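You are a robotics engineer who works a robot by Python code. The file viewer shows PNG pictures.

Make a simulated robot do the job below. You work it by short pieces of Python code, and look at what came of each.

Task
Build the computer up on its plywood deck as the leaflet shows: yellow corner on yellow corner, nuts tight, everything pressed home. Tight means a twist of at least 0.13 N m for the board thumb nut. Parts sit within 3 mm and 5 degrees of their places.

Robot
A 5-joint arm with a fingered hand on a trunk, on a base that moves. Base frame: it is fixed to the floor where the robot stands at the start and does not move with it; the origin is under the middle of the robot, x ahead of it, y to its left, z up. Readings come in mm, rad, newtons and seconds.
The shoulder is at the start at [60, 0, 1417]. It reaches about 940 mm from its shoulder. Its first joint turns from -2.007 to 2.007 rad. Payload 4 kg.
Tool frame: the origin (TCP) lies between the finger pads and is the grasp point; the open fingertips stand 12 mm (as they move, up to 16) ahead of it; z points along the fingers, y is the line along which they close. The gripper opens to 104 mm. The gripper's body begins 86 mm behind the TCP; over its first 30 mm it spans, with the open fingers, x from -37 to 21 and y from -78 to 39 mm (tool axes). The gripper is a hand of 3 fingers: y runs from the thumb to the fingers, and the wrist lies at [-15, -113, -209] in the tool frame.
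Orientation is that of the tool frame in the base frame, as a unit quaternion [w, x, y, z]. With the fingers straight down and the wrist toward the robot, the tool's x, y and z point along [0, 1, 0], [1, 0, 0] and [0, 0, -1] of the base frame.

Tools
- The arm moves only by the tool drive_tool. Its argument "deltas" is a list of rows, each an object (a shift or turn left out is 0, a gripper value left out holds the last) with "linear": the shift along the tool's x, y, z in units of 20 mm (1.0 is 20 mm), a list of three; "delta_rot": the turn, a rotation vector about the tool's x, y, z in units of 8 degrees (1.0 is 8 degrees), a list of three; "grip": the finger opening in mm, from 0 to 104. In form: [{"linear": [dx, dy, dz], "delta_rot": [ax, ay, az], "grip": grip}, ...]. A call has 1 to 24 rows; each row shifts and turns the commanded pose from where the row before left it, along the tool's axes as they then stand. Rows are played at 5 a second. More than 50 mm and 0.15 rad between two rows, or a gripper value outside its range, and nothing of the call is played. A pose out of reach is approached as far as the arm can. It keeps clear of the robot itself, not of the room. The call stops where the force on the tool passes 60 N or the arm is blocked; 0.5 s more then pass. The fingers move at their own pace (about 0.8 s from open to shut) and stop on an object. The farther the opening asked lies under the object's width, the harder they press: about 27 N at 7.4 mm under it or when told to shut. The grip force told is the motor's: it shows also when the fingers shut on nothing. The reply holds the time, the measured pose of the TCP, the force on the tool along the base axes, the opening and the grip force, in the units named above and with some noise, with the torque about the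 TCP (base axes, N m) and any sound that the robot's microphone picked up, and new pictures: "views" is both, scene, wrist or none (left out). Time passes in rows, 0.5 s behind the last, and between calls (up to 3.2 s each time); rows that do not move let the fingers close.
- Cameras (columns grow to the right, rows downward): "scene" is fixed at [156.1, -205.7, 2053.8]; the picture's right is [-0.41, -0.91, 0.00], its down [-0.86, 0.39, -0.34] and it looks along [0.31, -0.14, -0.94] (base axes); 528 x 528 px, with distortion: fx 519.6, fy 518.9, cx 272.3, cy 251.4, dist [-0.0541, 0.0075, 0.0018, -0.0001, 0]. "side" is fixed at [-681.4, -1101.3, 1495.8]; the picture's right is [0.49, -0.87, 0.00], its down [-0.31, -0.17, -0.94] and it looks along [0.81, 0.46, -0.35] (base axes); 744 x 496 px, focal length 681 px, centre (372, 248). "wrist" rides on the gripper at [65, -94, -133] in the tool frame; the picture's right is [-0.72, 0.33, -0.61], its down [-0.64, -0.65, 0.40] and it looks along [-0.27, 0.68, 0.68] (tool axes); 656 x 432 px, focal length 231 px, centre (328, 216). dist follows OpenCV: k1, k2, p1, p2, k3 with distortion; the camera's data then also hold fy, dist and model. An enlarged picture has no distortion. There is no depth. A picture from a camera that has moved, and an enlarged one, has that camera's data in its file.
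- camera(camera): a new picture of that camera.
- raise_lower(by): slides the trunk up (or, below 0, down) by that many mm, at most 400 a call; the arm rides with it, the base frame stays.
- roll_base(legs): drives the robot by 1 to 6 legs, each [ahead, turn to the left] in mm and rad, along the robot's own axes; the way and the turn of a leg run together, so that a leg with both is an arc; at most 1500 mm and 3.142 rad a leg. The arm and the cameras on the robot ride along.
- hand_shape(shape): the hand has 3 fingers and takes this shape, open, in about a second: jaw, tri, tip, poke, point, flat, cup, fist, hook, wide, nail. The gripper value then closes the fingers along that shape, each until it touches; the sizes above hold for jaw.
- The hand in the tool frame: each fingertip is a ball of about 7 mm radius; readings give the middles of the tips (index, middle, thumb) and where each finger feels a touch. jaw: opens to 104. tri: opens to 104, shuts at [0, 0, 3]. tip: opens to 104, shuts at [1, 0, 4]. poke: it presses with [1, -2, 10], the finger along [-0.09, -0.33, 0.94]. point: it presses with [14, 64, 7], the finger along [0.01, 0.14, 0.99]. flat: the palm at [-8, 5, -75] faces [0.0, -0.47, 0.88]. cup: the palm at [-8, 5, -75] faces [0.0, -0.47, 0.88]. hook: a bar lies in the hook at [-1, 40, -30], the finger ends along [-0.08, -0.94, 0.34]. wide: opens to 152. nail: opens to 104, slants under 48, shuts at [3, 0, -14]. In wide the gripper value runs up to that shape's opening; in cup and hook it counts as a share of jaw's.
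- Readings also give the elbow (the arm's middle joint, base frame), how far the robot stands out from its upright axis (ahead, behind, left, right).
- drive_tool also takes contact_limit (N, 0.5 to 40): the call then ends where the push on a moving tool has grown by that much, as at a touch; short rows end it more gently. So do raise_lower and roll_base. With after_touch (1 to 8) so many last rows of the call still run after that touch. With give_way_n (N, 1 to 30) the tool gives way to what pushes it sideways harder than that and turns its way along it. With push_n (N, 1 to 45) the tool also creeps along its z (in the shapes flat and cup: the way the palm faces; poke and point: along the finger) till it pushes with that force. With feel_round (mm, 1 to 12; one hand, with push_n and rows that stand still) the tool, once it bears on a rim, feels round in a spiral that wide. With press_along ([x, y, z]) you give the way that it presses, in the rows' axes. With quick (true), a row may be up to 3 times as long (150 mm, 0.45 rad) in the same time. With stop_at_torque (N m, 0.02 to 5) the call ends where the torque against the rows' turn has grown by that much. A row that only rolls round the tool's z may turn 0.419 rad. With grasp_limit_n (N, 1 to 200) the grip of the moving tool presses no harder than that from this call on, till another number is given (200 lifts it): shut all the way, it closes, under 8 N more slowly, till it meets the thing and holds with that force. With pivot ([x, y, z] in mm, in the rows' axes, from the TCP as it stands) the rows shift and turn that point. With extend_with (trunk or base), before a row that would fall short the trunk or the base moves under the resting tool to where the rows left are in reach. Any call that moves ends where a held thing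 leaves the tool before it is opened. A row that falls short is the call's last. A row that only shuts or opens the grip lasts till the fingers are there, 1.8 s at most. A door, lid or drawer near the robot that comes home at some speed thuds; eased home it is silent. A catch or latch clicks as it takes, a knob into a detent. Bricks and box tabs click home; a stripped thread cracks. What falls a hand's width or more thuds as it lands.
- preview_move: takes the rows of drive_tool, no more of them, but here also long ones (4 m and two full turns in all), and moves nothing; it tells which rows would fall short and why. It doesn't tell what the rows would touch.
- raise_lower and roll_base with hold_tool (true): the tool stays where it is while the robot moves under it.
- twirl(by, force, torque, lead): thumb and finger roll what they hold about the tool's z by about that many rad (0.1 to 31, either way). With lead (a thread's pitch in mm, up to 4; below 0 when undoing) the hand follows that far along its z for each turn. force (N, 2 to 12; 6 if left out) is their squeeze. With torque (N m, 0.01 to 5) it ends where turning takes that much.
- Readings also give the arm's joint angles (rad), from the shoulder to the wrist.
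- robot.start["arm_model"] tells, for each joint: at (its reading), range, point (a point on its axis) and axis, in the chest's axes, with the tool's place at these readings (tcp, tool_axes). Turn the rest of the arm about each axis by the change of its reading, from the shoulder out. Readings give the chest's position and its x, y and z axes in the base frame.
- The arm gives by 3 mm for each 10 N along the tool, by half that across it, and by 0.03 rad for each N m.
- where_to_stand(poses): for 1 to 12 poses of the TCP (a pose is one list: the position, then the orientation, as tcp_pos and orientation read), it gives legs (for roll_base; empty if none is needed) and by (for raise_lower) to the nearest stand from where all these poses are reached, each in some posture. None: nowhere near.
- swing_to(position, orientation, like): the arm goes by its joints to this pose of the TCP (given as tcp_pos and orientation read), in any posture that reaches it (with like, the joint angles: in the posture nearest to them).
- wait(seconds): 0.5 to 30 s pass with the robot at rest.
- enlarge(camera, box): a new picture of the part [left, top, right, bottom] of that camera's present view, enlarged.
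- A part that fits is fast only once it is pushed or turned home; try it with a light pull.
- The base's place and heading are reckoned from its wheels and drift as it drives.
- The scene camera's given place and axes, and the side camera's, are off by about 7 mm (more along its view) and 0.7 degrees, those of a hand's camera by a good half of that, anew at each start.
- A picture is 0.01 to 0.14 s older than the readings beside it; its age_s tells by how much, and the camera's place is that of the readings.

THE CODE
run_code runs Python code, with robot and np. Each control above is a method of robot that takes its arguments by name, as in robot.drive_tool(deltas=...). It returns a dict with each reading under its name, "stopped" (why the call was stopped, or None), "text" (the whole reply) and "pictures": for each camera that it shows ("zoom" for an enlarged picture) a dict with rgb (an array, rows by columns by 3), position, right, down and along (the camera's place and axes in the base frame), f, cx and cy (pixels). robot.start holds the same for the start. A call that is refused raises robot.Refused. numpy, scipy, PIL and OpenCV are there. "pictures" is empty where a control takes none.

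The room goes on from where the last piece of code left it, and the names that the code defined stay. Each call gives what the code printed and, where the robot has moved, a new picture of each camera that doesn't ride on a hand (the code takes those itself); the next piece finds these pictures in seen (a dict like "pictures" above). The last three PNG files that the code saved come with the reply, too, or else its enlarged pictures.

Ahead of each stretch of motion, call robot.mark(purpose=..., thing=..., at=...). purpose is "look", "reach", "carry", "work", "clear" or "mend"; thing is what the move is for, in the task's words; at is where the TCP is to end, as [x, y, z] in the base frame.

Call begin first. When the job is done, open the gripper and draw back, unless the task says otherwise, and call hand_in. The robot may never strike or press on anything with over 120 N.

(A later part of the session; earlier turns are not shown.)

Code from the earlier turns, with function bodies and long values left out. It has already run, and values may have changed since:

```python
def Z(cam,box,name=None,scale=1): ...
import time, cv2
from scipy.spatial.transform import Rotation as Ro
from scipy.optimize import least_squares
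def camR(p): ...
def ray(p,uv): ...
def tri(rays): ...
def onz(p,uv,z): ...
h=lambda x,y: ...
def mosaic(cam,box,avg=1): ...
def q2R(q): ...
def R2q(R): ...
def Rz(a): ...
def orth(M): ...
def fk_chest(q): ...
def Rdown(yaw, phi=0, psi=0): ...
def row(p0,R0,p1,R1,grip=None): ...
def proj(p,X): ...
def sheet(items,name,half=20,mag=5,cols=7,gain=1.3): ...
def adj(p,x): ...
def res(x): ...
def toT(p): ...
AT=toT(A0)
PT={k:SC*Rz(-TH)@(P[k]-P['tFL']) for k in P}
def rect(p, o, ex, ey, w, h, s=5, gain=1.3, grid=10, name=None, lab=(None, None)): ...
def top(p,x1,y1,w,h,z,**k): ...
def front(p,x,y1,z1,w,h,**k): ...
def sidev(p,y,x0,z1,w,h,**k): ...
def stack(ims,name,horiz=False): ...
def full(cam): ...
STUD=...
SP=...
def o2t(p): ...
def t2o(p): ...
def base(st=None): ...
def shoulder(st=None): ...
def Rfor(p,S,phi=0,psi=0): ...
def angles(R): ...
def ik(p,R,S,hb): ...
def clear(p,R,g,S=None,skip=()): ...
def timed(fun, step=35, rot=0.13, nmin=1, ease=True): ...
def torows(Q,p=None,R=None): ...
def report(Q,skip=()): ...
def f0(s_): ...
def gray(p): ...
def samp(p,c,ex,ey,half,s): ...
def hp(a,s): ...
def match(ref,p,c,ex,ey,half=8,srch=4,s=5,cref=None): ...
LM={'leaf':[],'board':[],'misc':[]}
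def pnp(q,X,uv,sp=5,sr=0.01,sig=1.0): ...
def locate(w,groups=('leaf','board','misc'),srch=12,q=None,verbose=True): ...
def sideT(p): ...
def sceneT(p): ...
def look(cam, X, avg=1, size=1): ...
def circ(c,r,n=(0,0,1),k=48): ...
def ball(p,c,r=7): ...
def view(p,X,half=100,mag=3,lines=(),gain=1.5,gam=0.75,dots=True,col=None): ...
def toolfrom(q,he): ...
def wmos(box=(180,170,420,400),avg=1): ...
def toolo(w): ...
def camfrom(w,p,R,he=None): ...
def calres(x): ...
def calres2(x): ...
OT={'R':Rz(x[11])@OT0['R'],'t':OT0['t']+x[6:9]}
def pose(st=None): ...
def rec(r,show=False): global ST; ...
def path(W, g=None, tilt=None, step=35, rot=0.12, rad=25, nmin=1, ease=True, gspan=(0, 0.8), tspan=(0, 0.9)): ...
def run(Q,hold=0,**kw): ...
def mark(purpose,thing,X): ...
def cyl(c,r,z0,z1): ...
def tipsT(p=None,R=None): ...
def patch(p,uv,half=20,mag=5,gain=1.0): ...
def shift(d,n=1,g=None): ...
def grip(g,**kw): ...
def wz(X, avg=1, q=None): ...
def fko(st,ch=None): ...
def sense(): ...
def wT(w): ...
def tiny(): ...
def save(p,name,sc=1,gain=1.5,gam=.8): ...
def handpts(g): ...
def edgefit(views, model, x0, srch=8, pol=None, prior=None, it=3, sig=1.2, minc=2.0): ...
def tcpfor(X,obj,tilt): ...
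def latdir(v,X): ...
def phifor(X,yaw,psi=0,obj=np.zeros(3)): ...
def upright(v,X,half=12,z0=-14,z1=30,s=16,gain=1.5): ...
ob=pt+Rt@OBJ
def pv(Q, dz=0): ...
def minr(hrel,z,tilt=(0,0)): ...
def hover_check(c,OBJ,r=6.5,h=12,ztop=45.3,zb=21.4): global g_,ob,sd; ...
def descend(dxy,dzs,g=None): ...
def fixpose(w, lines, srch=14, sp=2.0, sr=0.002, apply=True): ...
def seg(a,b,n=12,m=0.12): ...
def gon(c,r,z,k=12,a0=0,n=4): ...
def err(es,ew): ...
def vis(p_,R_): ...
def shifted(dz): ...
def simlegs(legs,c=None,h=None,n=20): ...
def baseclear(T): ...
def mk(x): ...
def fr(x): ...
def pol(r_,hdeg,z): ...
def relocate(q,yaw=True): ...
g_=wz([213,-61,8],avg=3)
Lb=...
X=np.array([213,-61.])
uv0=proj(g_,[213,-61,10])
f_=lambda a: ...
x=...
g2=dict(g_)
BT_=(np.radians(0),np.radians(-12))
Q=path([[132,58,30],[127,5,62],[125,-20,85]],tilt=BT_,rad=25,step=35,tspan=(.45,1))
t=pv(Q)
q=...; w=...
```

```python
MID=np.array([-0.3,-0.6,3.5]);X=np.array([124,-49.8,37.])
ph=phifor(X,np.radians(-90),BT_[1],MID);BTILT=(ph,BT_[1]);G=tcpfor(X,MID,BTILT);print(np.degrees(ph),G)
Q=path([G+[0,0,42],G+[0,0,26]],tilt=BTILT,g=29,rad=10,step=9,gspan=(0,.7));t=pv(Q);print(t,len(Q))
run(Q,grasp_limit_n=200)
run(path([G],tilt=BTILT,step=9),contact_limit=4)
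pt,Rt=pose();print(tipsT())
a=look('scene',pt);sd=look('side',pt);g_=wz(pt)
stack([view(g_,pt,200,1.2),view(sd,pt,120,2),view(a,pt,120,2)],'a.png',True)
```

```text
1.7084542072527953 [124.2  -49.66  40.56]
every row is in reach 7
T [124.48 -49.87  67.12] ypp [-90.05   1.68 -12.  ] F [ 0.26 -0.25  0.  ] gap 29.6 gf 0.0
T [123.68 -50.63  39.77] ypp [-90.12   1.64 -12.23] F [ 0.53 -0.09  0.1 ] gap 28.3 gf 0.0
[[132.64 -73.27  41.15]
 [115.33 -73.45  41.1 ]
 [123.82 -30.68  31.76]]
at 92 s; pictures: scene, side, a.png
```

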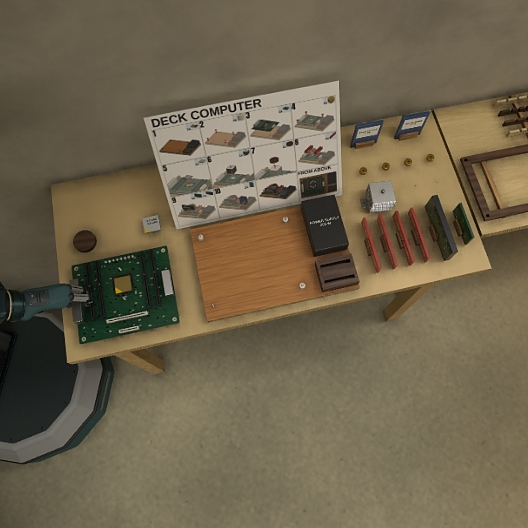

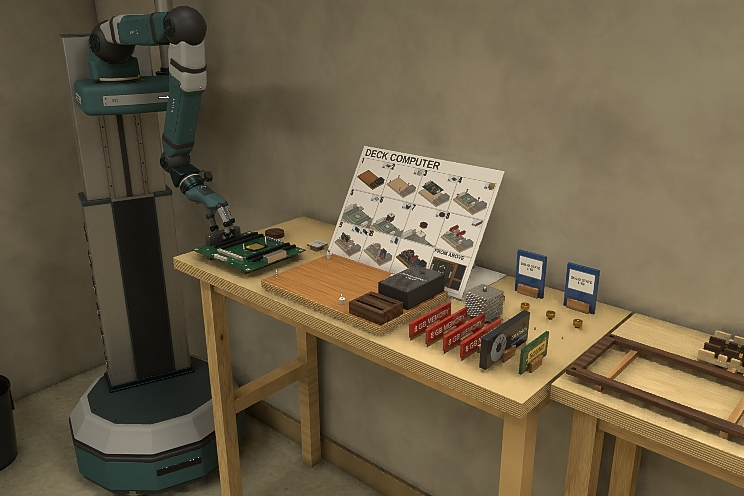

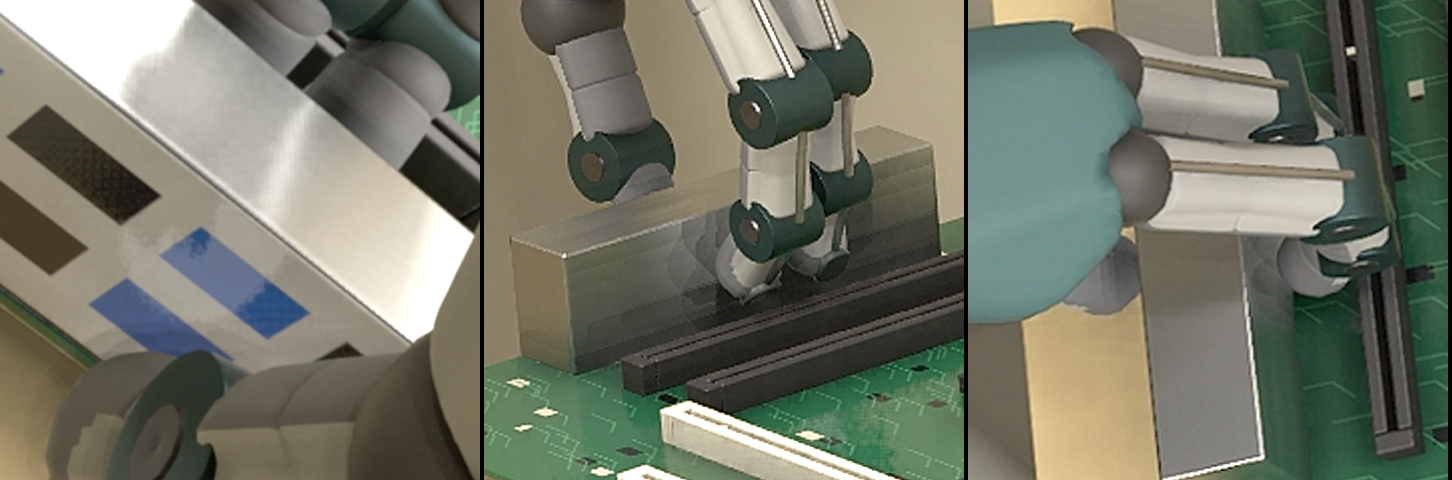

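```python
BC0=np.array([124.89,-154.8,23.7]);HOL={'FL':(-85,104),'FR':(-85,-104),'BL':(85,104),'BR':(85,-104)}
def bpt(b,L): return b[:3]+np.array(L,float)@Ro.from_rotvec(np.radians(b[3:6])).as_matrix().T
def boardpose(b0,cams=('scene','side'),srch=6,name='a.png',skip=()):
    V=[];K=[]
    for cam in cams:
        for k,h_ in HOL.items():
            if (cam,k) in skip: continue
            X=bpt(b0,[*h_,0]);V.append(look(cam,X,avg=1));K.append(k)
    # coarse: find the bright rings
    rays={k:[] for k in HOL};obs=[]
    for v,k in zip(V,K):
        X=bpt(b0,[*HOL[k],0]);a=rect(v,X+[18,18,0],(0,-1,0),(-1,0,0),36,36,s=5,gain=1,grid=0);a=np.array(a).astype(np.float32);a=a[...,0]-0.8*abs(a[...,0]-a[...,2])
        yy,xx=np.mgrid[-35:36,-35:36]/5;rr=np.hypot(xx,yy);tm=((rr>2.3)&(rr<5.1)).astype(np.float32)
        m=cv2.matchTemplate(a,tm,cv2.TM_CCOEFF_NORMED);iy,ix=np.unravel_index(m.argmax(),m.shape)
        if m.max()>0.6: obs.append((v,k,proj(v,X+[18-(iy+35)/5,18-(ix+35)/5,0])))
    s_=least_squares(lambda b:np.r_[np.concatenate([proj(v,bpt(b,[*HOL[k],0]))-uv for v,k,uv in obs]),(b-b0)/20],b0,loss='cauchy');b=s_.x
    V=[o[0] for o in obs];K=[o[1] for o in obs]
    b,inf=edgefit(V,lambda b,vi:[bpt(b,circ([*HOL[K[vi]],0],5.1))],b,srch=3,prior=[3,3,3,2,2,2],sig=.8)
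    print('board',b,inf,len(V),'holes',{k:bpt(b,[*h_,0]).round(1).tolist() for k,h_ in HOL.items()})
    if name: stack([view(v,bpt(b,[*HOL[k],0]),25,4,[bpt(b,circ([*HOL[k],0],5.1))]) for v,k in zip(V,K)],name,True)
    return b
B=boardpose(np.r_[BC0,0,0,0],name=None)
r=run(shift([0.3,1.6,0],1)+[shift([0.3,1.6,0],1,0)[0]]*1,hold=0)
r=grip(0);print(r['fingertips']);F0=np.array(r['mean force']);M0=np.array(r['moment'])
B=boardpose(B,name=None)
run(descend([0,0],(-2,-5,-8)),hold=3);print(ST['fingertips'],OT['R']@np.array(ST['moment']))
B=boardpose(B+[0,0,4,0,0,0])
```

```text
board [ 124.99 -154.7    23.61    0.     -0.01   -0.  ] (389, 389, 0.02) 8 holes {'FL': [40.0, -50.7, 23.6], 'FR': [40.0, -258.7, 23.6], 'BL': [210.0, -50.7, 23.6], 'BR': [210.0, -258.7, 23.6]}
T [123.67 -47.6   38.79] ypp [-90.16   1.67 -11.88] F [-0.61 -0.02 -0.3 ] gap 16.5 gf 26.8 touch: [[8.8, 10.9, 3.0], [-9.9, 10.9, 2.4], [0.5, -9.5, 2.6]]
T [124.45 -47.55  38.79] ypp [-90.04   1.67 -11.88] F [ 0.29  0.06 -0.1 ] gap 16.0 gf 26.4 mean force: [0.42, 0.59, -0.13] touch: [[8.3, 11.2, 2.9], [-10.2, 11.5, 2.3], [-0.4, -10.0, 3.0]]
[[8.3, 14.8, 4.6], [-10.3, 15.3, 2.7], [-0.3, -13.6, 1.6]]
board [ 124.87 -152.52   23.62    0.     -0.02    0.07] (392, 390, 0.03) 8 holes {'FL': [39.7, -48.6, 23.6], 'FR': [40.0, -256.6, 23.6], 'BL': [209.7, -48.4, 23.7], 'BR': [210.0, -256.4, 23.6]}
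T [123.59 -47.28  47.18] ypp [-90.11   1.62 -11.6 ] F [-0.17 -0.65 -3.9 ] gap 15.5 gf 27.0 mean force: [-0.02, -0.05, -3.14] touch: [[7.9, 11.1, 3.1], [-10.6, 11.0, 2.0], [-0.5, -10.5, 3.4]]
[[8.3, 14.8, 4.6], [-10.3, 15.3, 2.7], [-0.3, -13.6, 1.6]] [ 0.2  -0.04 -0.02]
board [ 124.35 -152.61   27.49    2.75   -0.03    0.23] (391, 391, 0.23) 8 holes {'FL': [38.9, -49.1, 32.4], 'FR': [39.8, -256.8, 22.4], 'BL': [208.9, -48.4, 32.5], 'BR': [209.8, -256.1, 22.6]}
at 95 s; pictures: scene, side, a.png
```

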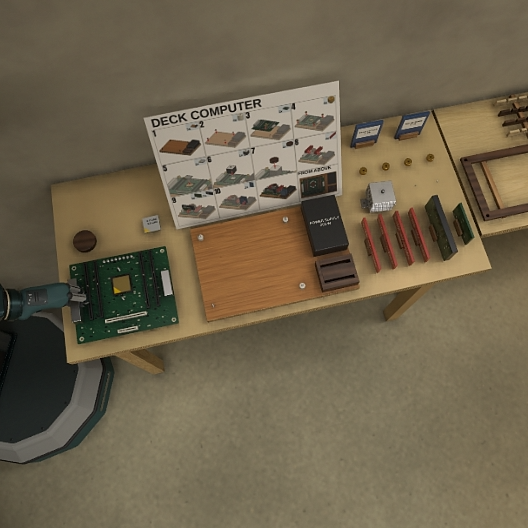

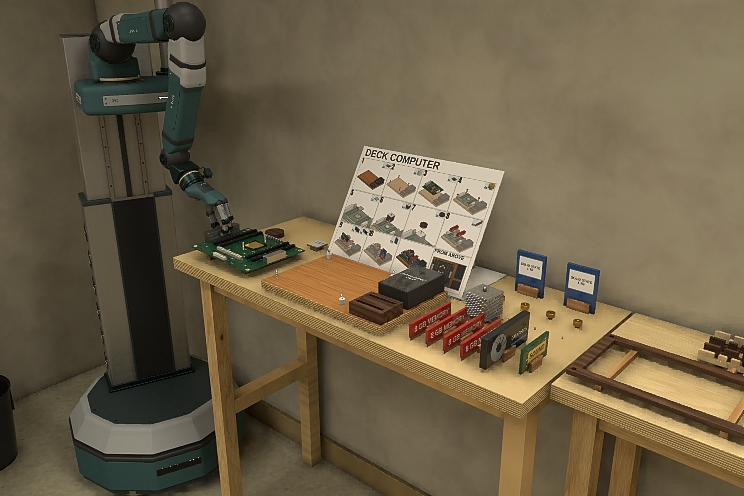

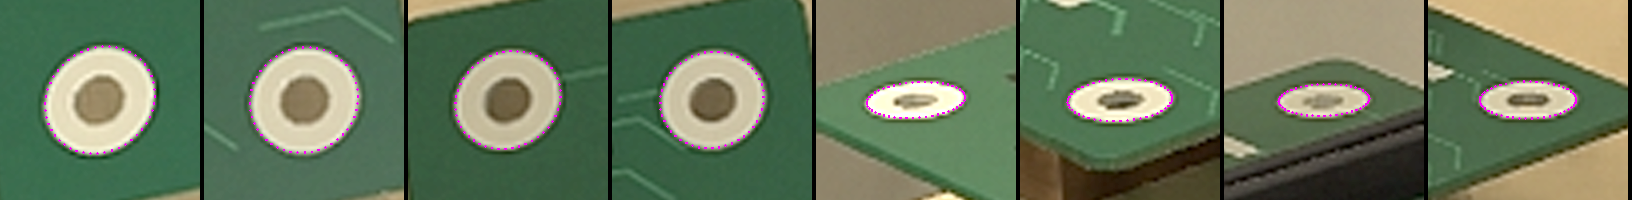

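```python
p0,R0=pose();T0=angles(R0)[1:];PB0=p0.copy()
T1=T0+np.radians([0,-4.5])
Q=path([p0+[-12,0,0]],tilt=T1,step=4,rot=0.03,tspan=(0,.5));print(len(Q),pv(Q))
mark('mend','board',p0+[-30,0,-8])
run(Q,hold=3);print(ST['fingertips'],OT['R']@np.array(ST['moment']))
B=boardpose(B+[-15,0,4,-2.75,0,-1.7])
def inhand(b):
    p_,R_=pose();Rb=Ro.from_rotvec(np.radians(b[3:6])).as_matrix();return R_.T@(b[:3]-p_),R_.T@Rb
IH1=inhand(B);print(IH1[0])
```

```text
6 every row is in reach
T [112.19 -47.43  47.25] ypp [-91.62   1.57 -16.19] F [-0.33  0.14 -3.2 ] gap 15.1 gf 27.1 mean force: [0.09, 0.07, -3.71] touch: [[8.8, 12.2, 3.1], [-8.8, 12.1, 3.1], [-0.9, -8.7, 3.1]]
[[9.0, 15.8, 3.6], [-8.9, 16.0, 4.4], [-1.6, -14.0, 2.8]] [ 0.38 -0.    0.02]
board [ 112.68 -153.01   27.68    2.47    0.09    0.33] (294, 294, 0.22) 6 holes {'FL': [27.1, -49.6, 32.3], 'FR': [28.3, -257.4, 23.3], 'BL': [197.1, -48.6, 32.0], 'BR': [198.3, -256.4, 23.1]}
[ 2.14 95.88 48.29]
at 97 s; pictures: scene, side, a.png
```

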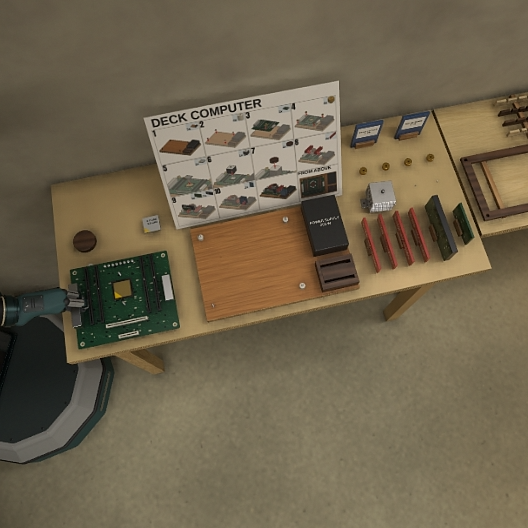

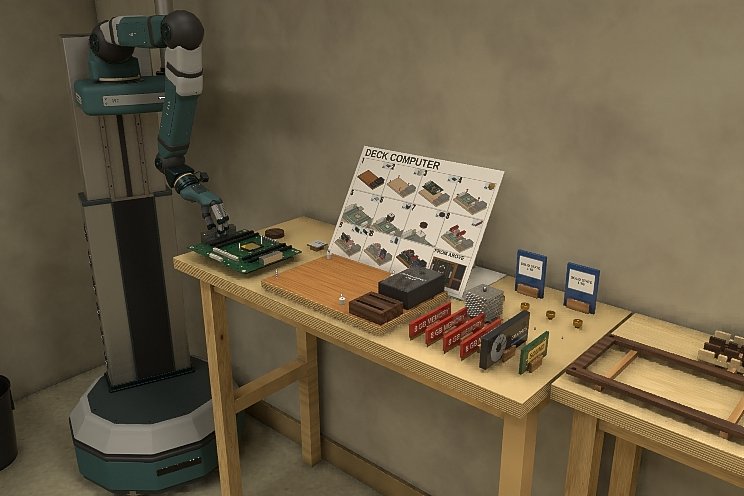

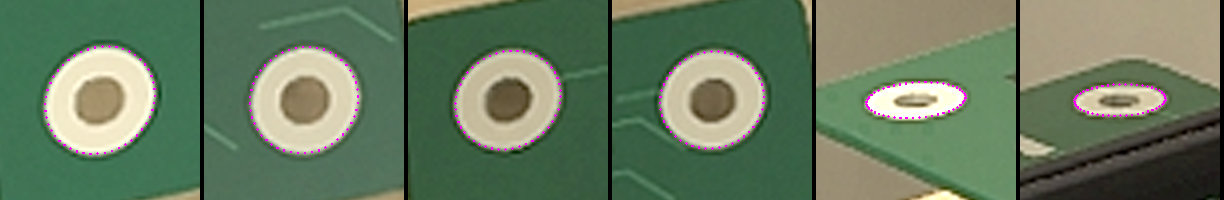

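```python
p0,R0=pose();T2=angles(R0)[1:]+np.radians([0,-2.6])
Q=path([p0+[-19,0,0]],tilt=T2,step=5,rot=0.03,tspan=(0,.4))
run(Q,hold=2);print(ST['time_s'],ST['fingertips'],OT['R']@np.array(ST['moment']))
B=boardpose(B+[-23,0,4,-2.5,0,-2.7])
IH2=inhand(B);print(IH2[0],np.degrees(Ro.from_matrix(IH2[1]@IH1[1].T).as_rotvec()))
a=look('scene',[215,-80,12],avg=2);stack([top(a,305,-25,100,130,12,s=6,grid=5,gain=1.5)],'b.png')
```

```text
T [ 92.34 -47.16  46.58] ypp [-94.46   1.54 -18.65] F [ 0.04  0.31 -3.9 ] gap 14.4 gf 27.0 mean force: [-0.11, 0.16, -3.73] touch: [[9.0, 11.4, 2.9], [-6.9, 12.8, 3.2], [-0.4, -10.2, 2.4]]
98.5 [[9.0, 15.8, 3.6], [-6.6, 15.8, 3.8], [0.8, -14.1, 2.3]] [ 0.33 -0.   -0.03]
board [  91.46 -153.17   29.89    1.      1.01   -1.39] (392, 392, 0.23) 8 holes {'FL': [9.0, -47.2, 33.2], 'FR': [4.0, -255.1, 29.6], 'BL': [179.0, -51.3, 30.2], 'BR': [173.9, -259.2, 26.6]}
[ 6.03 94.87 49.81] [ 0.98 -0.46 -1.33]
at 99 s; pictures: scene, side, a.png, b.png
```

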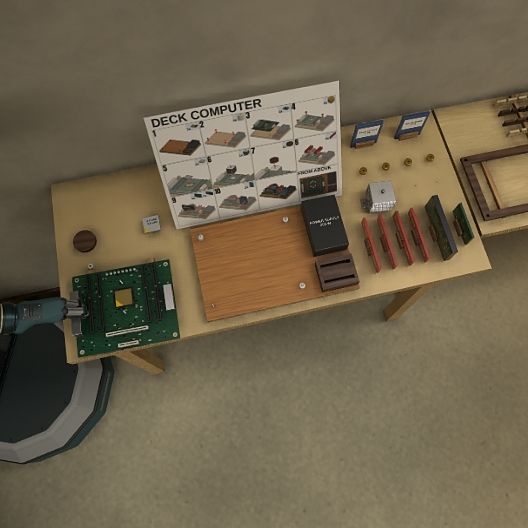

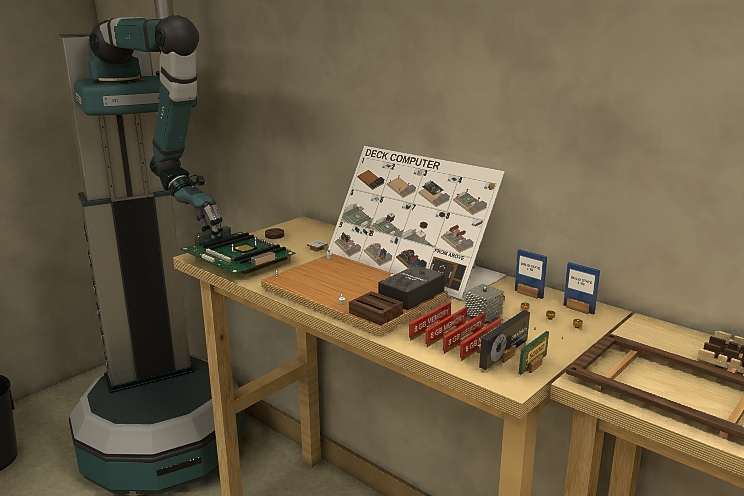

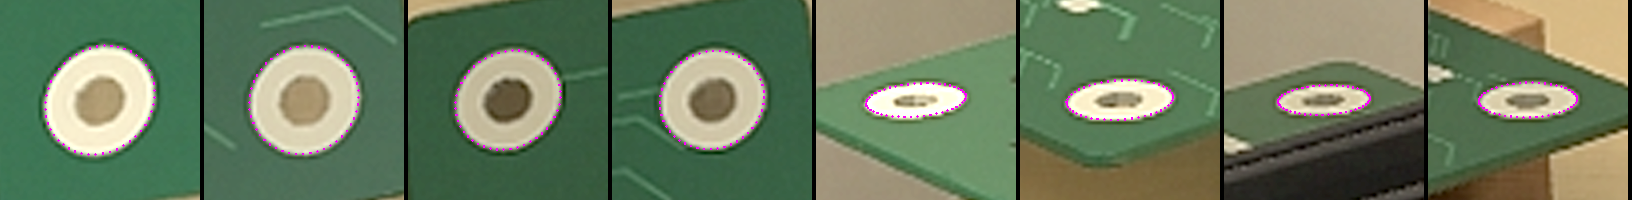

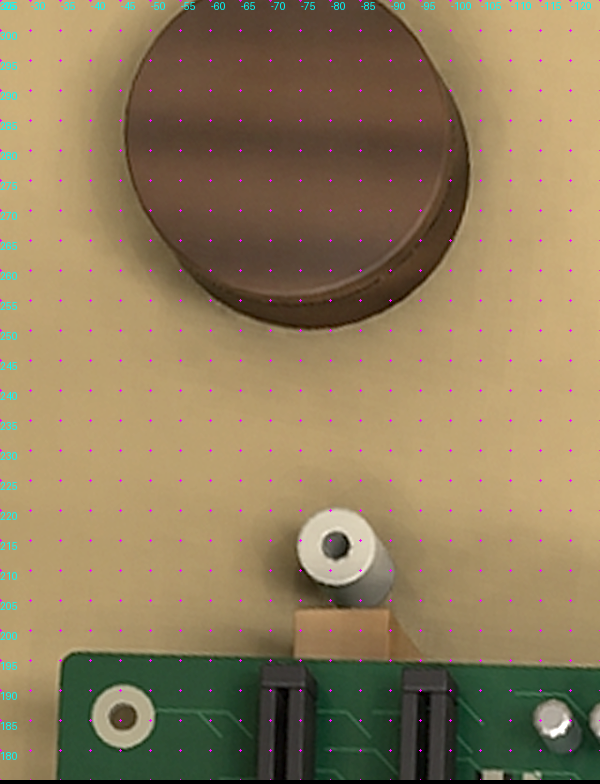

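```python
print(ST['touch'],[IH2[1].T@(np.array(t)-IH2[0]) for t in ST['touch']])
p0,R0=pose()
Q=path([p0+[0,0,-7.6]],tilt=(BTILT[0],np.radians(-13.5)),step=3.5,rot=0.04,tspan=(0,1))
run(Q);print(OT['R']@np.array(ST['moment']))
B=boardpose(B+[0,0,-6,-1,-1,0],name=None)
x,inf=edgefit([a],lambda x,vi:[circ([x[0],x[1],12],6.5),circ([x[0],x[1],12],2.3,k=20)],SP['lost'],srch=5,sig=.8);print(x,inf);SP['lost']=x
NEST=np.array([0.0,0.5,3.7]);G=tcpfor(np.r_[x,9.3],NEST,(0,0));Rg=Rfor(G,shoulder(),0,0);print(G,np.degrees(angles(Rg)))
for g0 in (24,4): print(G+np.array([[-8.6,7+g0/2,3.7],[0,-8-g0/2,3]])@Rg.T)
tiny()
```

```text
[[9.0, 11.4, 2.9], [-6.9, 12.8, 3.2], [-0.4, -10.2, 2.4]] [array([ 6.44, 94.18, 16.31]), array([-9.5 , 93.46, 15.79]), array([ -1.73, 115.08,   9.12])]
T [ 93.39 -47.97  40.11] ypp [-94.74   1.83 -13.83] F [-0.61  0.49 -2.  ] gap 14.3 gf 27.3 touch: [[8.9, 9.9, 3.0], [-7.7, 11.2, 3.0], [0.8, -10.5, 3.7]]
[0.13 0.01 0.02]
board [  91.05 -152.31   23.97    0.25   -0.01   -1.9 ] (392, 389, 0.24) 8 holes {'FL': [9.5, -45.6, 24.4], 'FR': [2.7, -253.4, 23.5], 'BL': [179.4, -51.2, 24.4], 'BR': [172.6, -259.1, 23.5]}
[214.02 -81.01] (70, 70, 0.25)
[213.9  -80.53  13.  ] [-76.24   0.    -0.  ]
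[[ 210.07 -101.03    9.3 ]
 [ 209.14  -61.1    10.  ]]
[[207.69 -91.31   9.3 ]
 [211.52 -70.81  10.  ]]
at 100 s; pictures: scene, side, t.png
```

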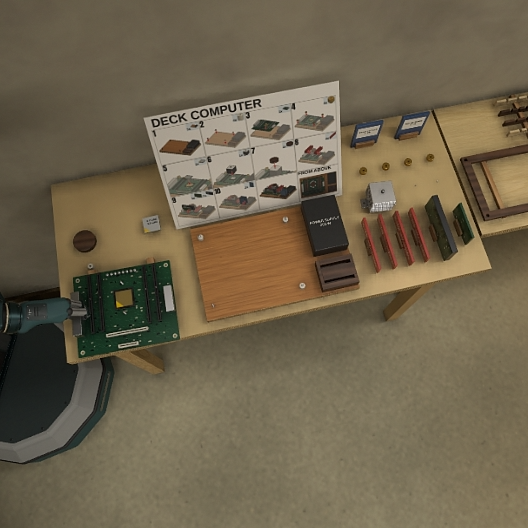

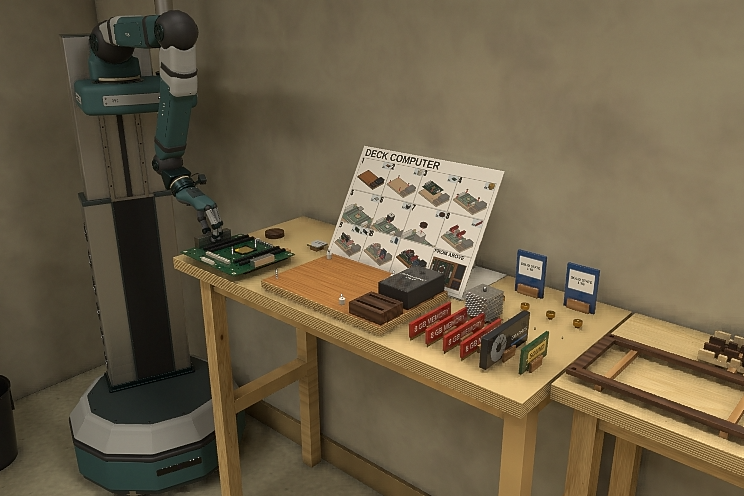

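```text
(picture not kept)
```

```python
p0,R0=pose();TILT=(np.radians(-3),0.);NEST=np.array([-0.6,0.3,3.7]);G=tcpfor(np.r_[SP['lost'],9.3],NEST,TILT)
r=grip(29);B=boardpose(B,name=None,cams=('scene',))
mark('mend','spacer',G)
Q=path([p0+[0,0,36],np.r_[G[:2],76],G+[0,0,22]],tilt=TILT,g=24,rad=25,step=30,tspan=(.25,.8),gspan=(.4,.8));t=pv(Q);print(t)
run(Q)
pt,Rt=pose();g_=wz(pt+[0,0,-12]);a=look('scene',pt+[0,0,-10]);TT=tipsT()
x,inf=edgefit([g_],lambda x,vi:[circ([x[0],x[1],12],6.5),circ([x[0],x[1],12],2.3,k=20)],SP['lost'],srch=14);print(x-SP['lost'],inf)
stack([view(g_,(pt+G)/2,200,1.5,cyl(x,6.5,0,12)+[ball(g_,t) for t in TT],gain=1.5),view(a,pt,100,3,[ball(a,t) for t in TT],gain=1.5)],'a.png',True)
```

```text
T [ 93.45 -48.16  39.86] ypp [-94.83   1.92 -13.77] F [ 0.14 -0.18  0.3 ] gap 28.8 gf 0.0 mean force: [0.25, 0.15, -0.7]
board [  90.9  -152.38   24.62   -0.08   -0.     -2.08] (196, 196, 0.02) 4 holes {'FL': [9.7, -45.4, 24.5], 'FR': [2.2, -253.2, 24.8], 'BL': [179.6, -51.5, 24.5], 'BR': [172.1, -259.4, 24.8]}
every row is in reach
T [214.06 -80.82  34.74] ypp [-71.97  -3.01  -0.06] F [-0.54 -0.83 -0.2 ] gap 22.4 gf 0.1
[-0.11  1.38] (60, 51, 0.43)
at 103 s; pictures: scene, side, a.png
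```

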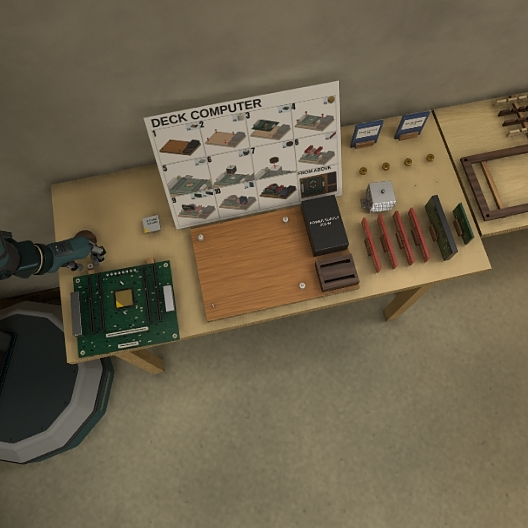

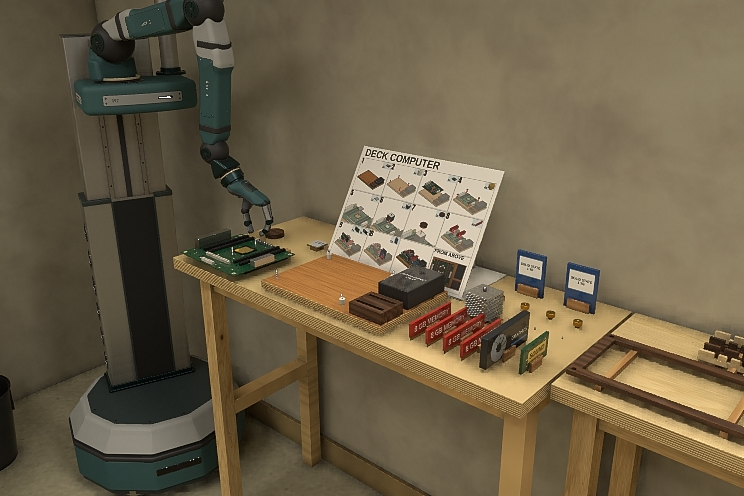

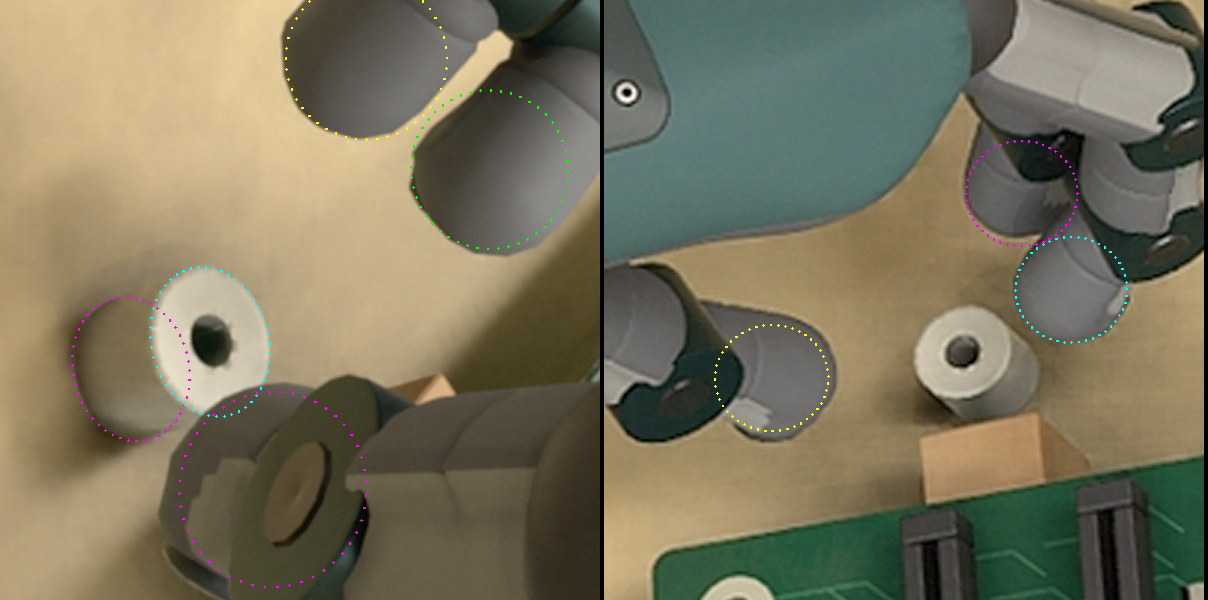

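```python
G=G+[0.3,0.6,0]
run(path([G+[0,0,10],G],tilt=TILT,step=7,rad=4),contact_limit=2.5)
r=grip(0,grasp_limit_n=3);print(r['fingertips'])
p0,R0=pose();g_=wz(p0+[0,0,-4]);a=look('scene',p0)
stack([view(g_,p0+[0,0,-5],160,1.6,cyl(x,6.5,0,12),gain=1.5),view(a,p0,85,3,cyl(SP['lost'],6.5,0,12),gain=1.5)],'a.png',True)
```

```text
T [215.31 -80.26  13.01] ypp [-71.84  -2.98  -0.12] F [-0.26  0.25 -0.4 ] gap 22.4 gf 0.1
T [215.28 -80.13  13.68] ypp [-71.84  -2.98  -0.12] F [-0.12  0.08  0.5 ] gap 3.9 gf 2.7 mean force: [-0.01, 0.3, 0.12] touch: [[3.8, 4.5, 3.8], [-4.9, 4.5, 4.3], [-0.4, -6.0, 2.9]]
[[8.4, 6.4, 4.1], [-8.5, 9.3, 4.6], [0.7, -12.5, 3.2]]
at 105 s; pictures: scene, side, a.png
```

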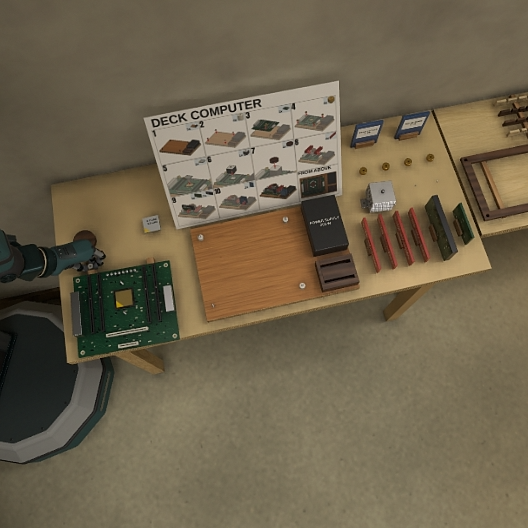

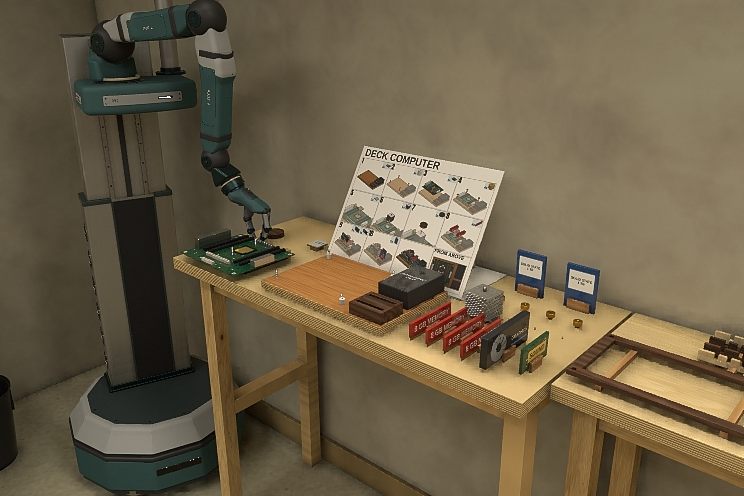

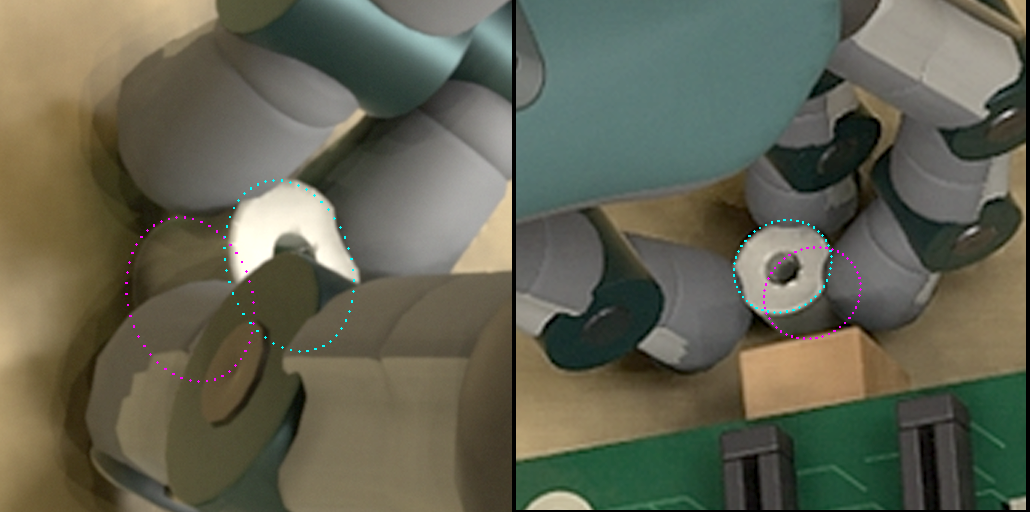

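```python
OBJ=R0.T@(np.r_[x,0]-p0);TILT=angles(R0)[1:];print(OBJ)
G=tcpfor(np.r_[STUD['FL'],45.3+4.5],OBJ,TILT)
mark('carry','spacer',G-[0,0,28])
Q=path([p0+[1,0,66],np.r_[G[:2],80],G],tilt=TILT,rad=30,step=36);t=pv(Q);print(t)
if t.startswith('every'):
    run(Q);hover_check(STUD['FL'],OBJ)
    a=look('scene',ob,avg=2);view(a,ob,50,5,cyl(ob,6.5,ob[2],ob[2]+12)).save('b.png')
```

```text
[-0.43 -0.94 13.72]
every row is in reach
T [  50.88 -350.8    62.17] ypp [-90.76  -3.     0.11] F [ 0.59  0.12 -0.3 ] gap 2.5 gf 3.2 touch: [[4.4, 3.3, 4.7], [-6.0, 3.0, 3.9], [-1.8, -7.6, 3.1]]
obj [  49.74 -349.82   48.5 ] [-0.36  0.98] ns [ 0.77 -0.64] nw [-0.76  0.65]
at 108 s; pictures: scene, side, a.png, b.png
```

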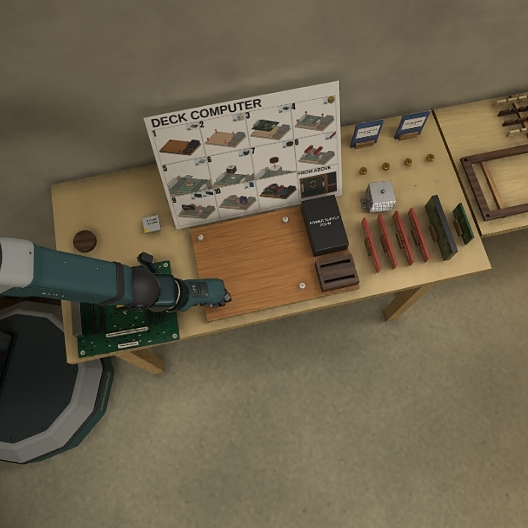

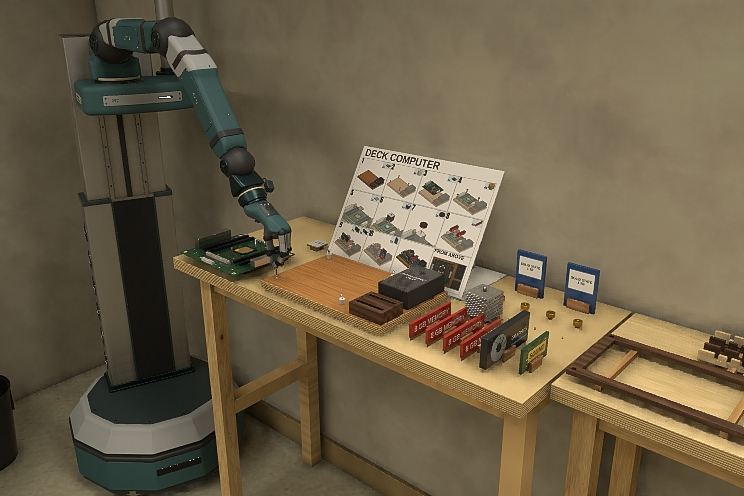

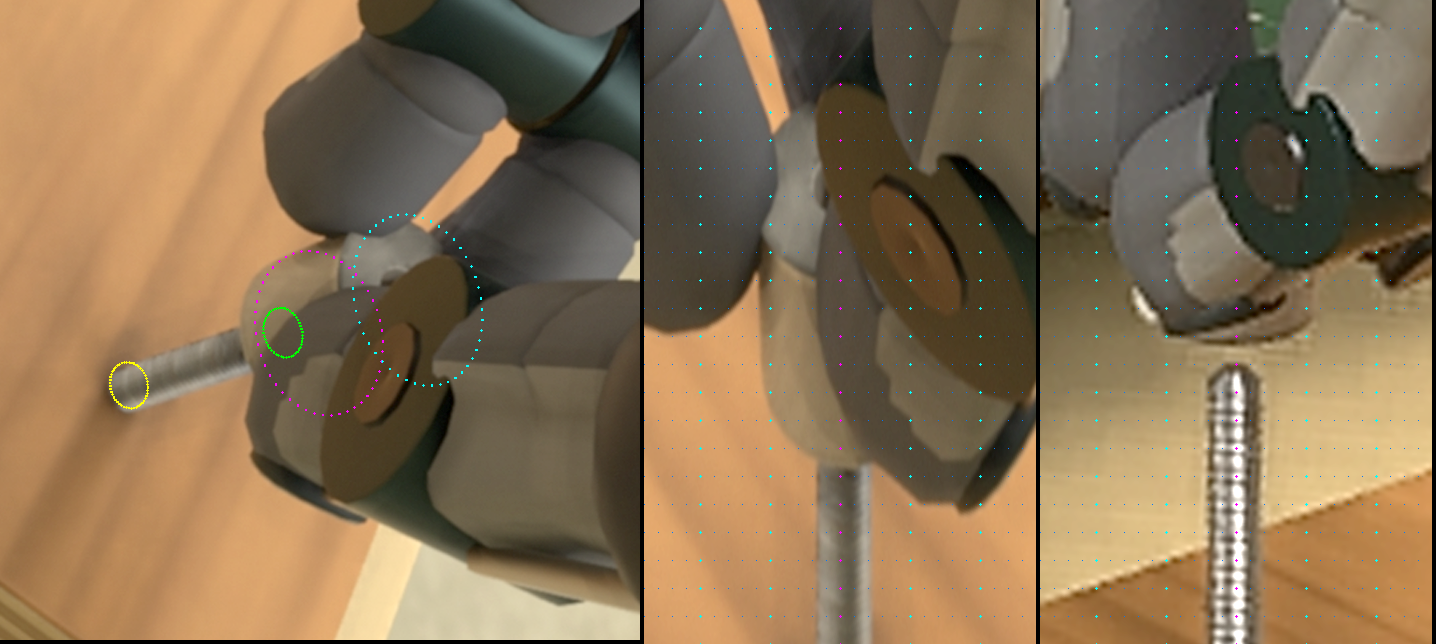

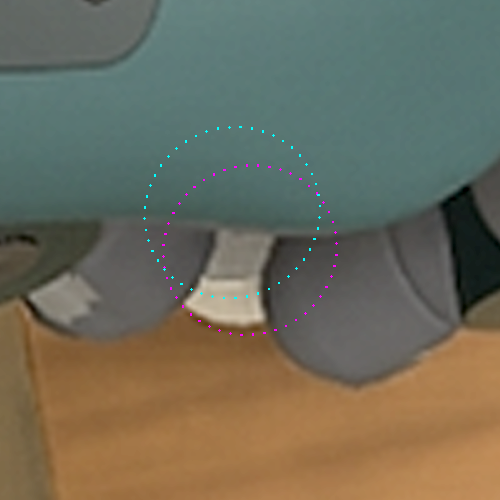

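```python
run(descend([-0.3,-1.0],(1.5,3,5.5,8,12,17,22,25,28)),contact_limit=2.5);print(ST['fingertips'])
pt,Rt=pose();g_=wz(pt+[0,0,-4]);sd=look('side',pt)
stack([view(g_,pt+[0,0,-4],200,1.3,gain=1.5),view(sd,pt+[0,0,0],65,4,gain=1.5)],'a.png',True)
```

```text
T [  50.84 -351.33   35.43] ypp [-90.76  -3.     0.06] F [-1.3   0.35  1.1 ] gap 1.9 gf 2.9 touch: [[5.8, 3.3, 4.0], [-4.1, 3.0, 4.6], [0.8, -7.4, 3.4]] stopped in row 9: the force on the tool changed by as much as was asked; the commanded pose now lies on the row's line, as far along as the tool got
[[8.6, 8.1, 3.9], [-9.3, 7.3, 4.2], [0.6, -8.2, 3.2]]
at 111 s; pictures: scene, side, a.png
```

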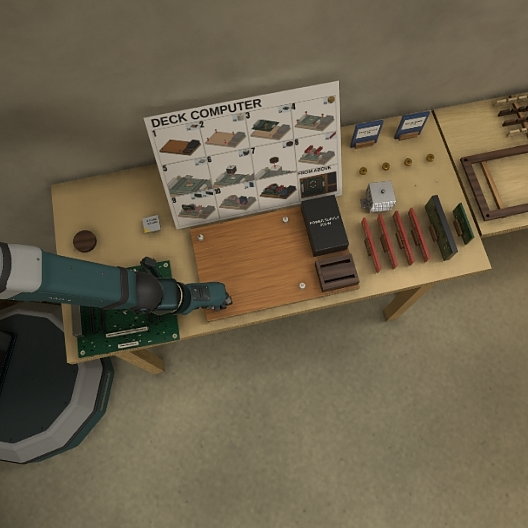

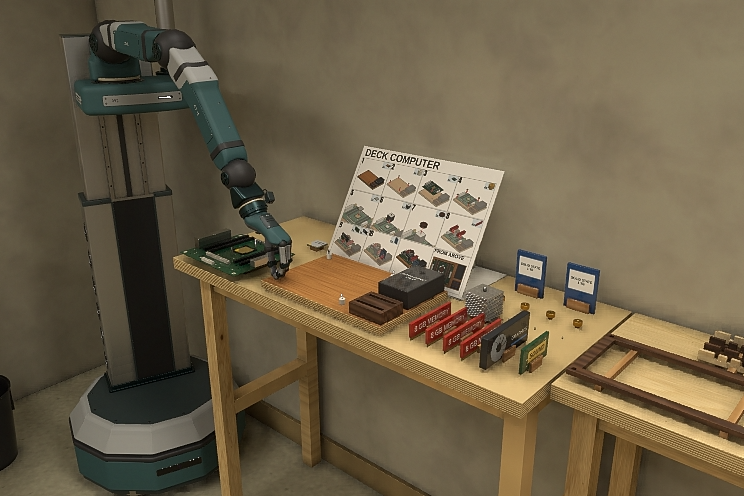

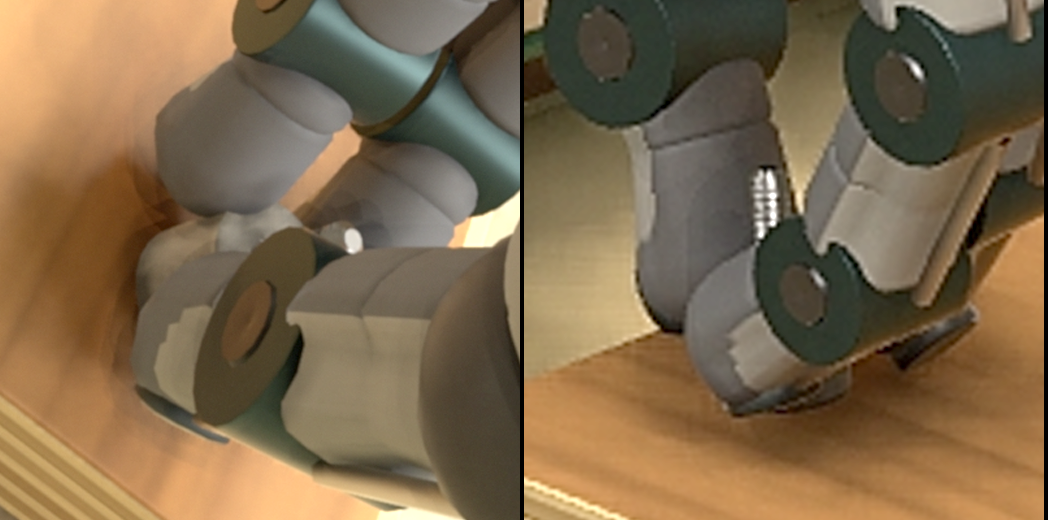

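```python
B=np.array([91.0,-152.35,23.6,0,0,-2.08]);BF=np.array([135.1,-454.8,35.0,0,0,0]);GB=np.array([-0.5,105.0,13.3])
def Rb(b): return Ro.from_rotvec(np.radians(b[3:6])).as_matrix()
def plan_board(S):
    from scipy.optimize import brentq
    X=bpt(B,GB);Y=bpt(BF,GB);yaw=np.radians(-90+B[5])
    ph=brentq(lambda f:angles(Rfor(X,S,f,np.radians(-12)))[0]-yaw,-.6,.6)
    return np.degrees(angles(Rfor(Y,S,ph,np.radians(-12)))[0])+90,np.degrees(ph),np.linalg.norm((X-S)[:2]),np.linalg.norm((Y-S)[:2])
c,hb=base();dS=shoulder()-c-60*np.array([np.cos(hb),np.sin(hb),0]);print(c,np.degrees(hb),dS)
def Sof(legs):
    e=simlegs(legs)[-1];return np.r_[e[:2]+60*np.array([np.cos(e[2]),np.sin(e[2])]),c[2]]+dS
for t_,d_ in [(-30,20),(-30,25),(-40,10),(-40,15),(-50,0),(-50,5)]:
    S_=Sof([[0,np.radians(t_)],[d_,0]]);print(t_,d_,S_,np.round(plan_board(S_),2))
tiny()
```

```text
[114.55 397.73 515.25] -110.2690920142102 [ 1.26 -0.1   0.  ]
-30 20 [ 54.29 346.5  515.25] [ -0.11   4.88 395.92 700.91]
-30 25 [ 50.44 343.3  515.25] [ -0.34   5.38 393.16 698.19]
-40 10 [ 55.02 362.92 515.25] [ -0.07   4.68 412.19 717.14]
-40 15 [ 50.68 360.44 515.25] [ -0.31   5.22 410.16 715.18]
-50 0 [ 59.33 377.37 515.25] [  0.15   4.09 426.21 731.06]
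-50 5 [ 54.63 375.69 515.25] [ -0.09   4.65 424.94 729.88]
at 111 s; pictures: t.png
```

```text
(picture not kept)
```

```python
def plan_board(S):
    from scipy.optimize import brentq
    X=bpt(B,GB);Y=bpt(BF,GB);yaw=np.radians(-90+B[5])
    ph=brentq(lambda f:angles(Rfor(X,S,f,np.radians(-12)))[0]-yaw,-.6,.6)
    return np.degrees(angles(Rfor(Y,S,ph,np.radians(-19.5)))[0])+90,np.degrees(ph),np.linalg.norm((X-S)[:2]),np.linalg.norm((Y-S)[:2])
from scipy.optimize import brentq
t_=np.radians(-36);d_=brentq(lambda d:plan_board(Sof([[0,t_],[d,0]]))[0],-20,60);legs=[[0,float(t_)],[round(float(d_),1),0]];print(legs,plan_board(Sof(legs)),baseclear(simlegs(legs)))
def before(X,legs):
    # where the hand must be now to be at X after the legs
    c,hb=base();e=simlegs(legs)[-1];return np.r_[c[:2]+Rz(hb-e[2])[:2,:2]@(np.array(X[:2])-e[:2]),X[2]]
H=before([94,-58,86],legs);print(H)
p0,R0=pose();mark('clear','spacer',H)
Q=path([p0+[0,0,48],H],tilt=(np.radians(5),np.radians(-12)),rad=25,step=42,tspan=(.2,1));Q=[(p0,R0,24)]*2+[(a_,b_,24 if i<3 else 29) for i,(a_,b_,c_) in enumerate(Q)];report(Q[4:]);t=pv(Q);print(t)
if t.startswith('every'):
    run(Q,grasp_limit_n=200);mark('reach','board',[94,-48,41]);rec(robot.roll_base(legs=legs))
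    B=boardpose(B,name=None)
    LM['board0']=list(LM['board'])
    def boardlm(b,b_ref=np.r_[BC0,0,0,0]):
        R_=Rb(b);return [(bpt(b,c_-BC0),R_@ex,R_@ey,hf,c_,ex,ey) for c_,ex,ey,hf in LM['board0']]
    def match2(ref,cr,exr,eyr,p,c,ex,ey,half,srch,s=5):
        global samp
        s0=samp
        def s1(p_,c_,ex_,ey_,h_,s_): return s0(p_,cr,exr,eyr,h_,s_) if p_ is ref else s0(p_,c_,ex_,ey_,h_,s_)
        samp=s1
        try: return match(ref,p,c,ex,ey,half,srch,s)
        finally: samp=s0
    def locate(w,groups=('leaf','board','misc'),srch=12,q=None,verbose=True,spr=0.01):
        q=q or wT(w);gray(q);Ls=[]
        for g_ in groups:
            if g_=='board': Ls+=[l+(AT,) for l in boardlm(B)]
            else: Ls+=[(l[0],l[1],l[2],l[3],l[0],l[1],l[2],l[4] if len(l)>4 else AT) for l in LM[g_]]
        for sr,sg in ((srch,6),(2.5,1.2),(1.5,1.)):
            X=[];uv=[]
            for c_,ex,ey,hf,cr,exr,eyr,ref in Ls:
                m=match2(ref,cr,exr,eyr,q,c_,ex,ey,hf,sr)
                if m and m[0]>0.72: X.append(c_);uv.append(m[1])
            if len(X)<4: print('few',len(X));return q
            q,e,sd_=pnp(q,X,uv,sig=sg*q['f']/1388,sr=spr)
        q['obs']=(np.array(X)[e<3],np.array(uv)[e<3])
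        if verbose: print('n',len(e),'inl',(e<3).sum(),'med px',round(float(np.median(e)),2),'sd',sd_[:3],np.degrees(sd_[3:]))
        return q
    w=wmos((100,30,440,400));q=locate(w,groups=('board',),srch=6);relocate(q);print(plan_board(shoulder()))
tiny()
```

```text
[[0, -0.6283185307179586], [25.3, 0]] (np.float64(-0.0013103733659676209), np.float64(6.019597935788227), np.float64(400.72628047445886), np.float64(705.7906402122774)) {'legL': 124, 'legR': 1053, 'bin': 168, 'wall': 45}
[374.56  40.69  86.  ]
rows 13 clear (41.3, 'board', 8, 5) | q (array([-1.06,  1.1 ,  1.42, -1.17, -0.09]), array([-0.33,  1.24,  2.29, -0.16,  0.11]), 575)
every row is in reach
T [374.96  39.23  86.28] ypp [-55.02   4.88 -12.1 ] F [0.14 0.33 0.1 ] gap 27.3 gf 0.2
T [ 94.3  -57.45  87.68] ypp [-90.86   4.88 -12.1 ] F [-0.47 -0.2  -0.1 ] gap 27.3 gf 0.1
board [  91.14 -152.17   23.64    0.     -0.     -2.07] (392, 389, 0.22) 8 holes {'FL': [10.0, -45.2, 23.6], 'FR': [2.4, -253.0, 23.6], 'BL': [179.8, -51.3, 23.6], 'BR': [172.3, -259.2, 23.6]}
n 10 inl 10 med px 0.29 sd [0.44 0.22 0.37] [0.07 0.1  0.05]
moved [ 3.1   0.41 -0.79] [ 0.05 -0.14  0.12] S [ 47.09 351.09 515.85]
(np.float64(0.09020135631568849), np.float64(5.7422510125336235), np.float64(401.11248136502275), np.float64(706.3270992642803))
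at 119 s; pictures: scene, side, t.png
```

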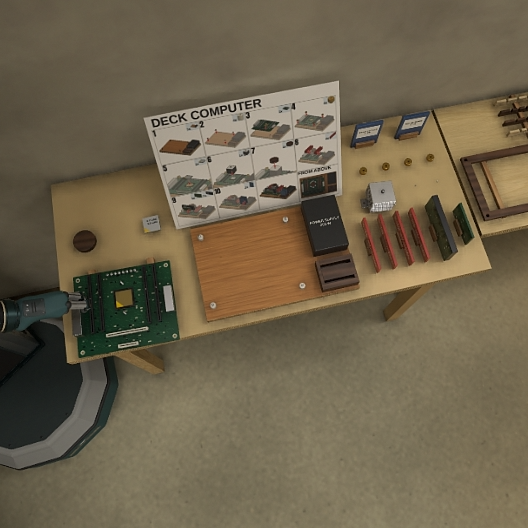

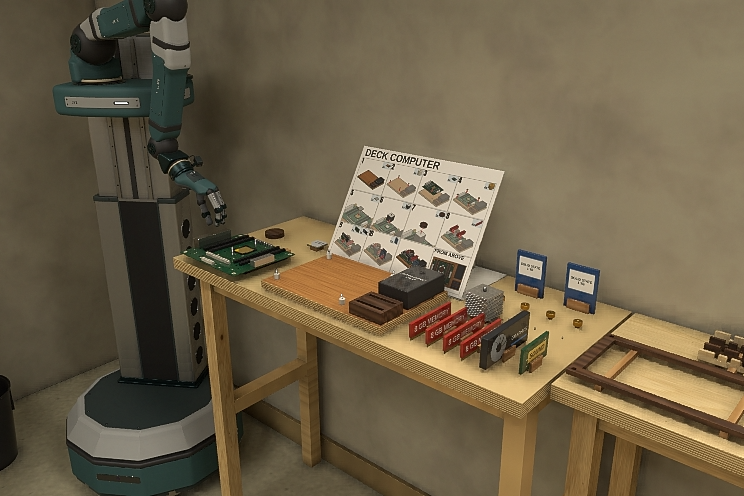

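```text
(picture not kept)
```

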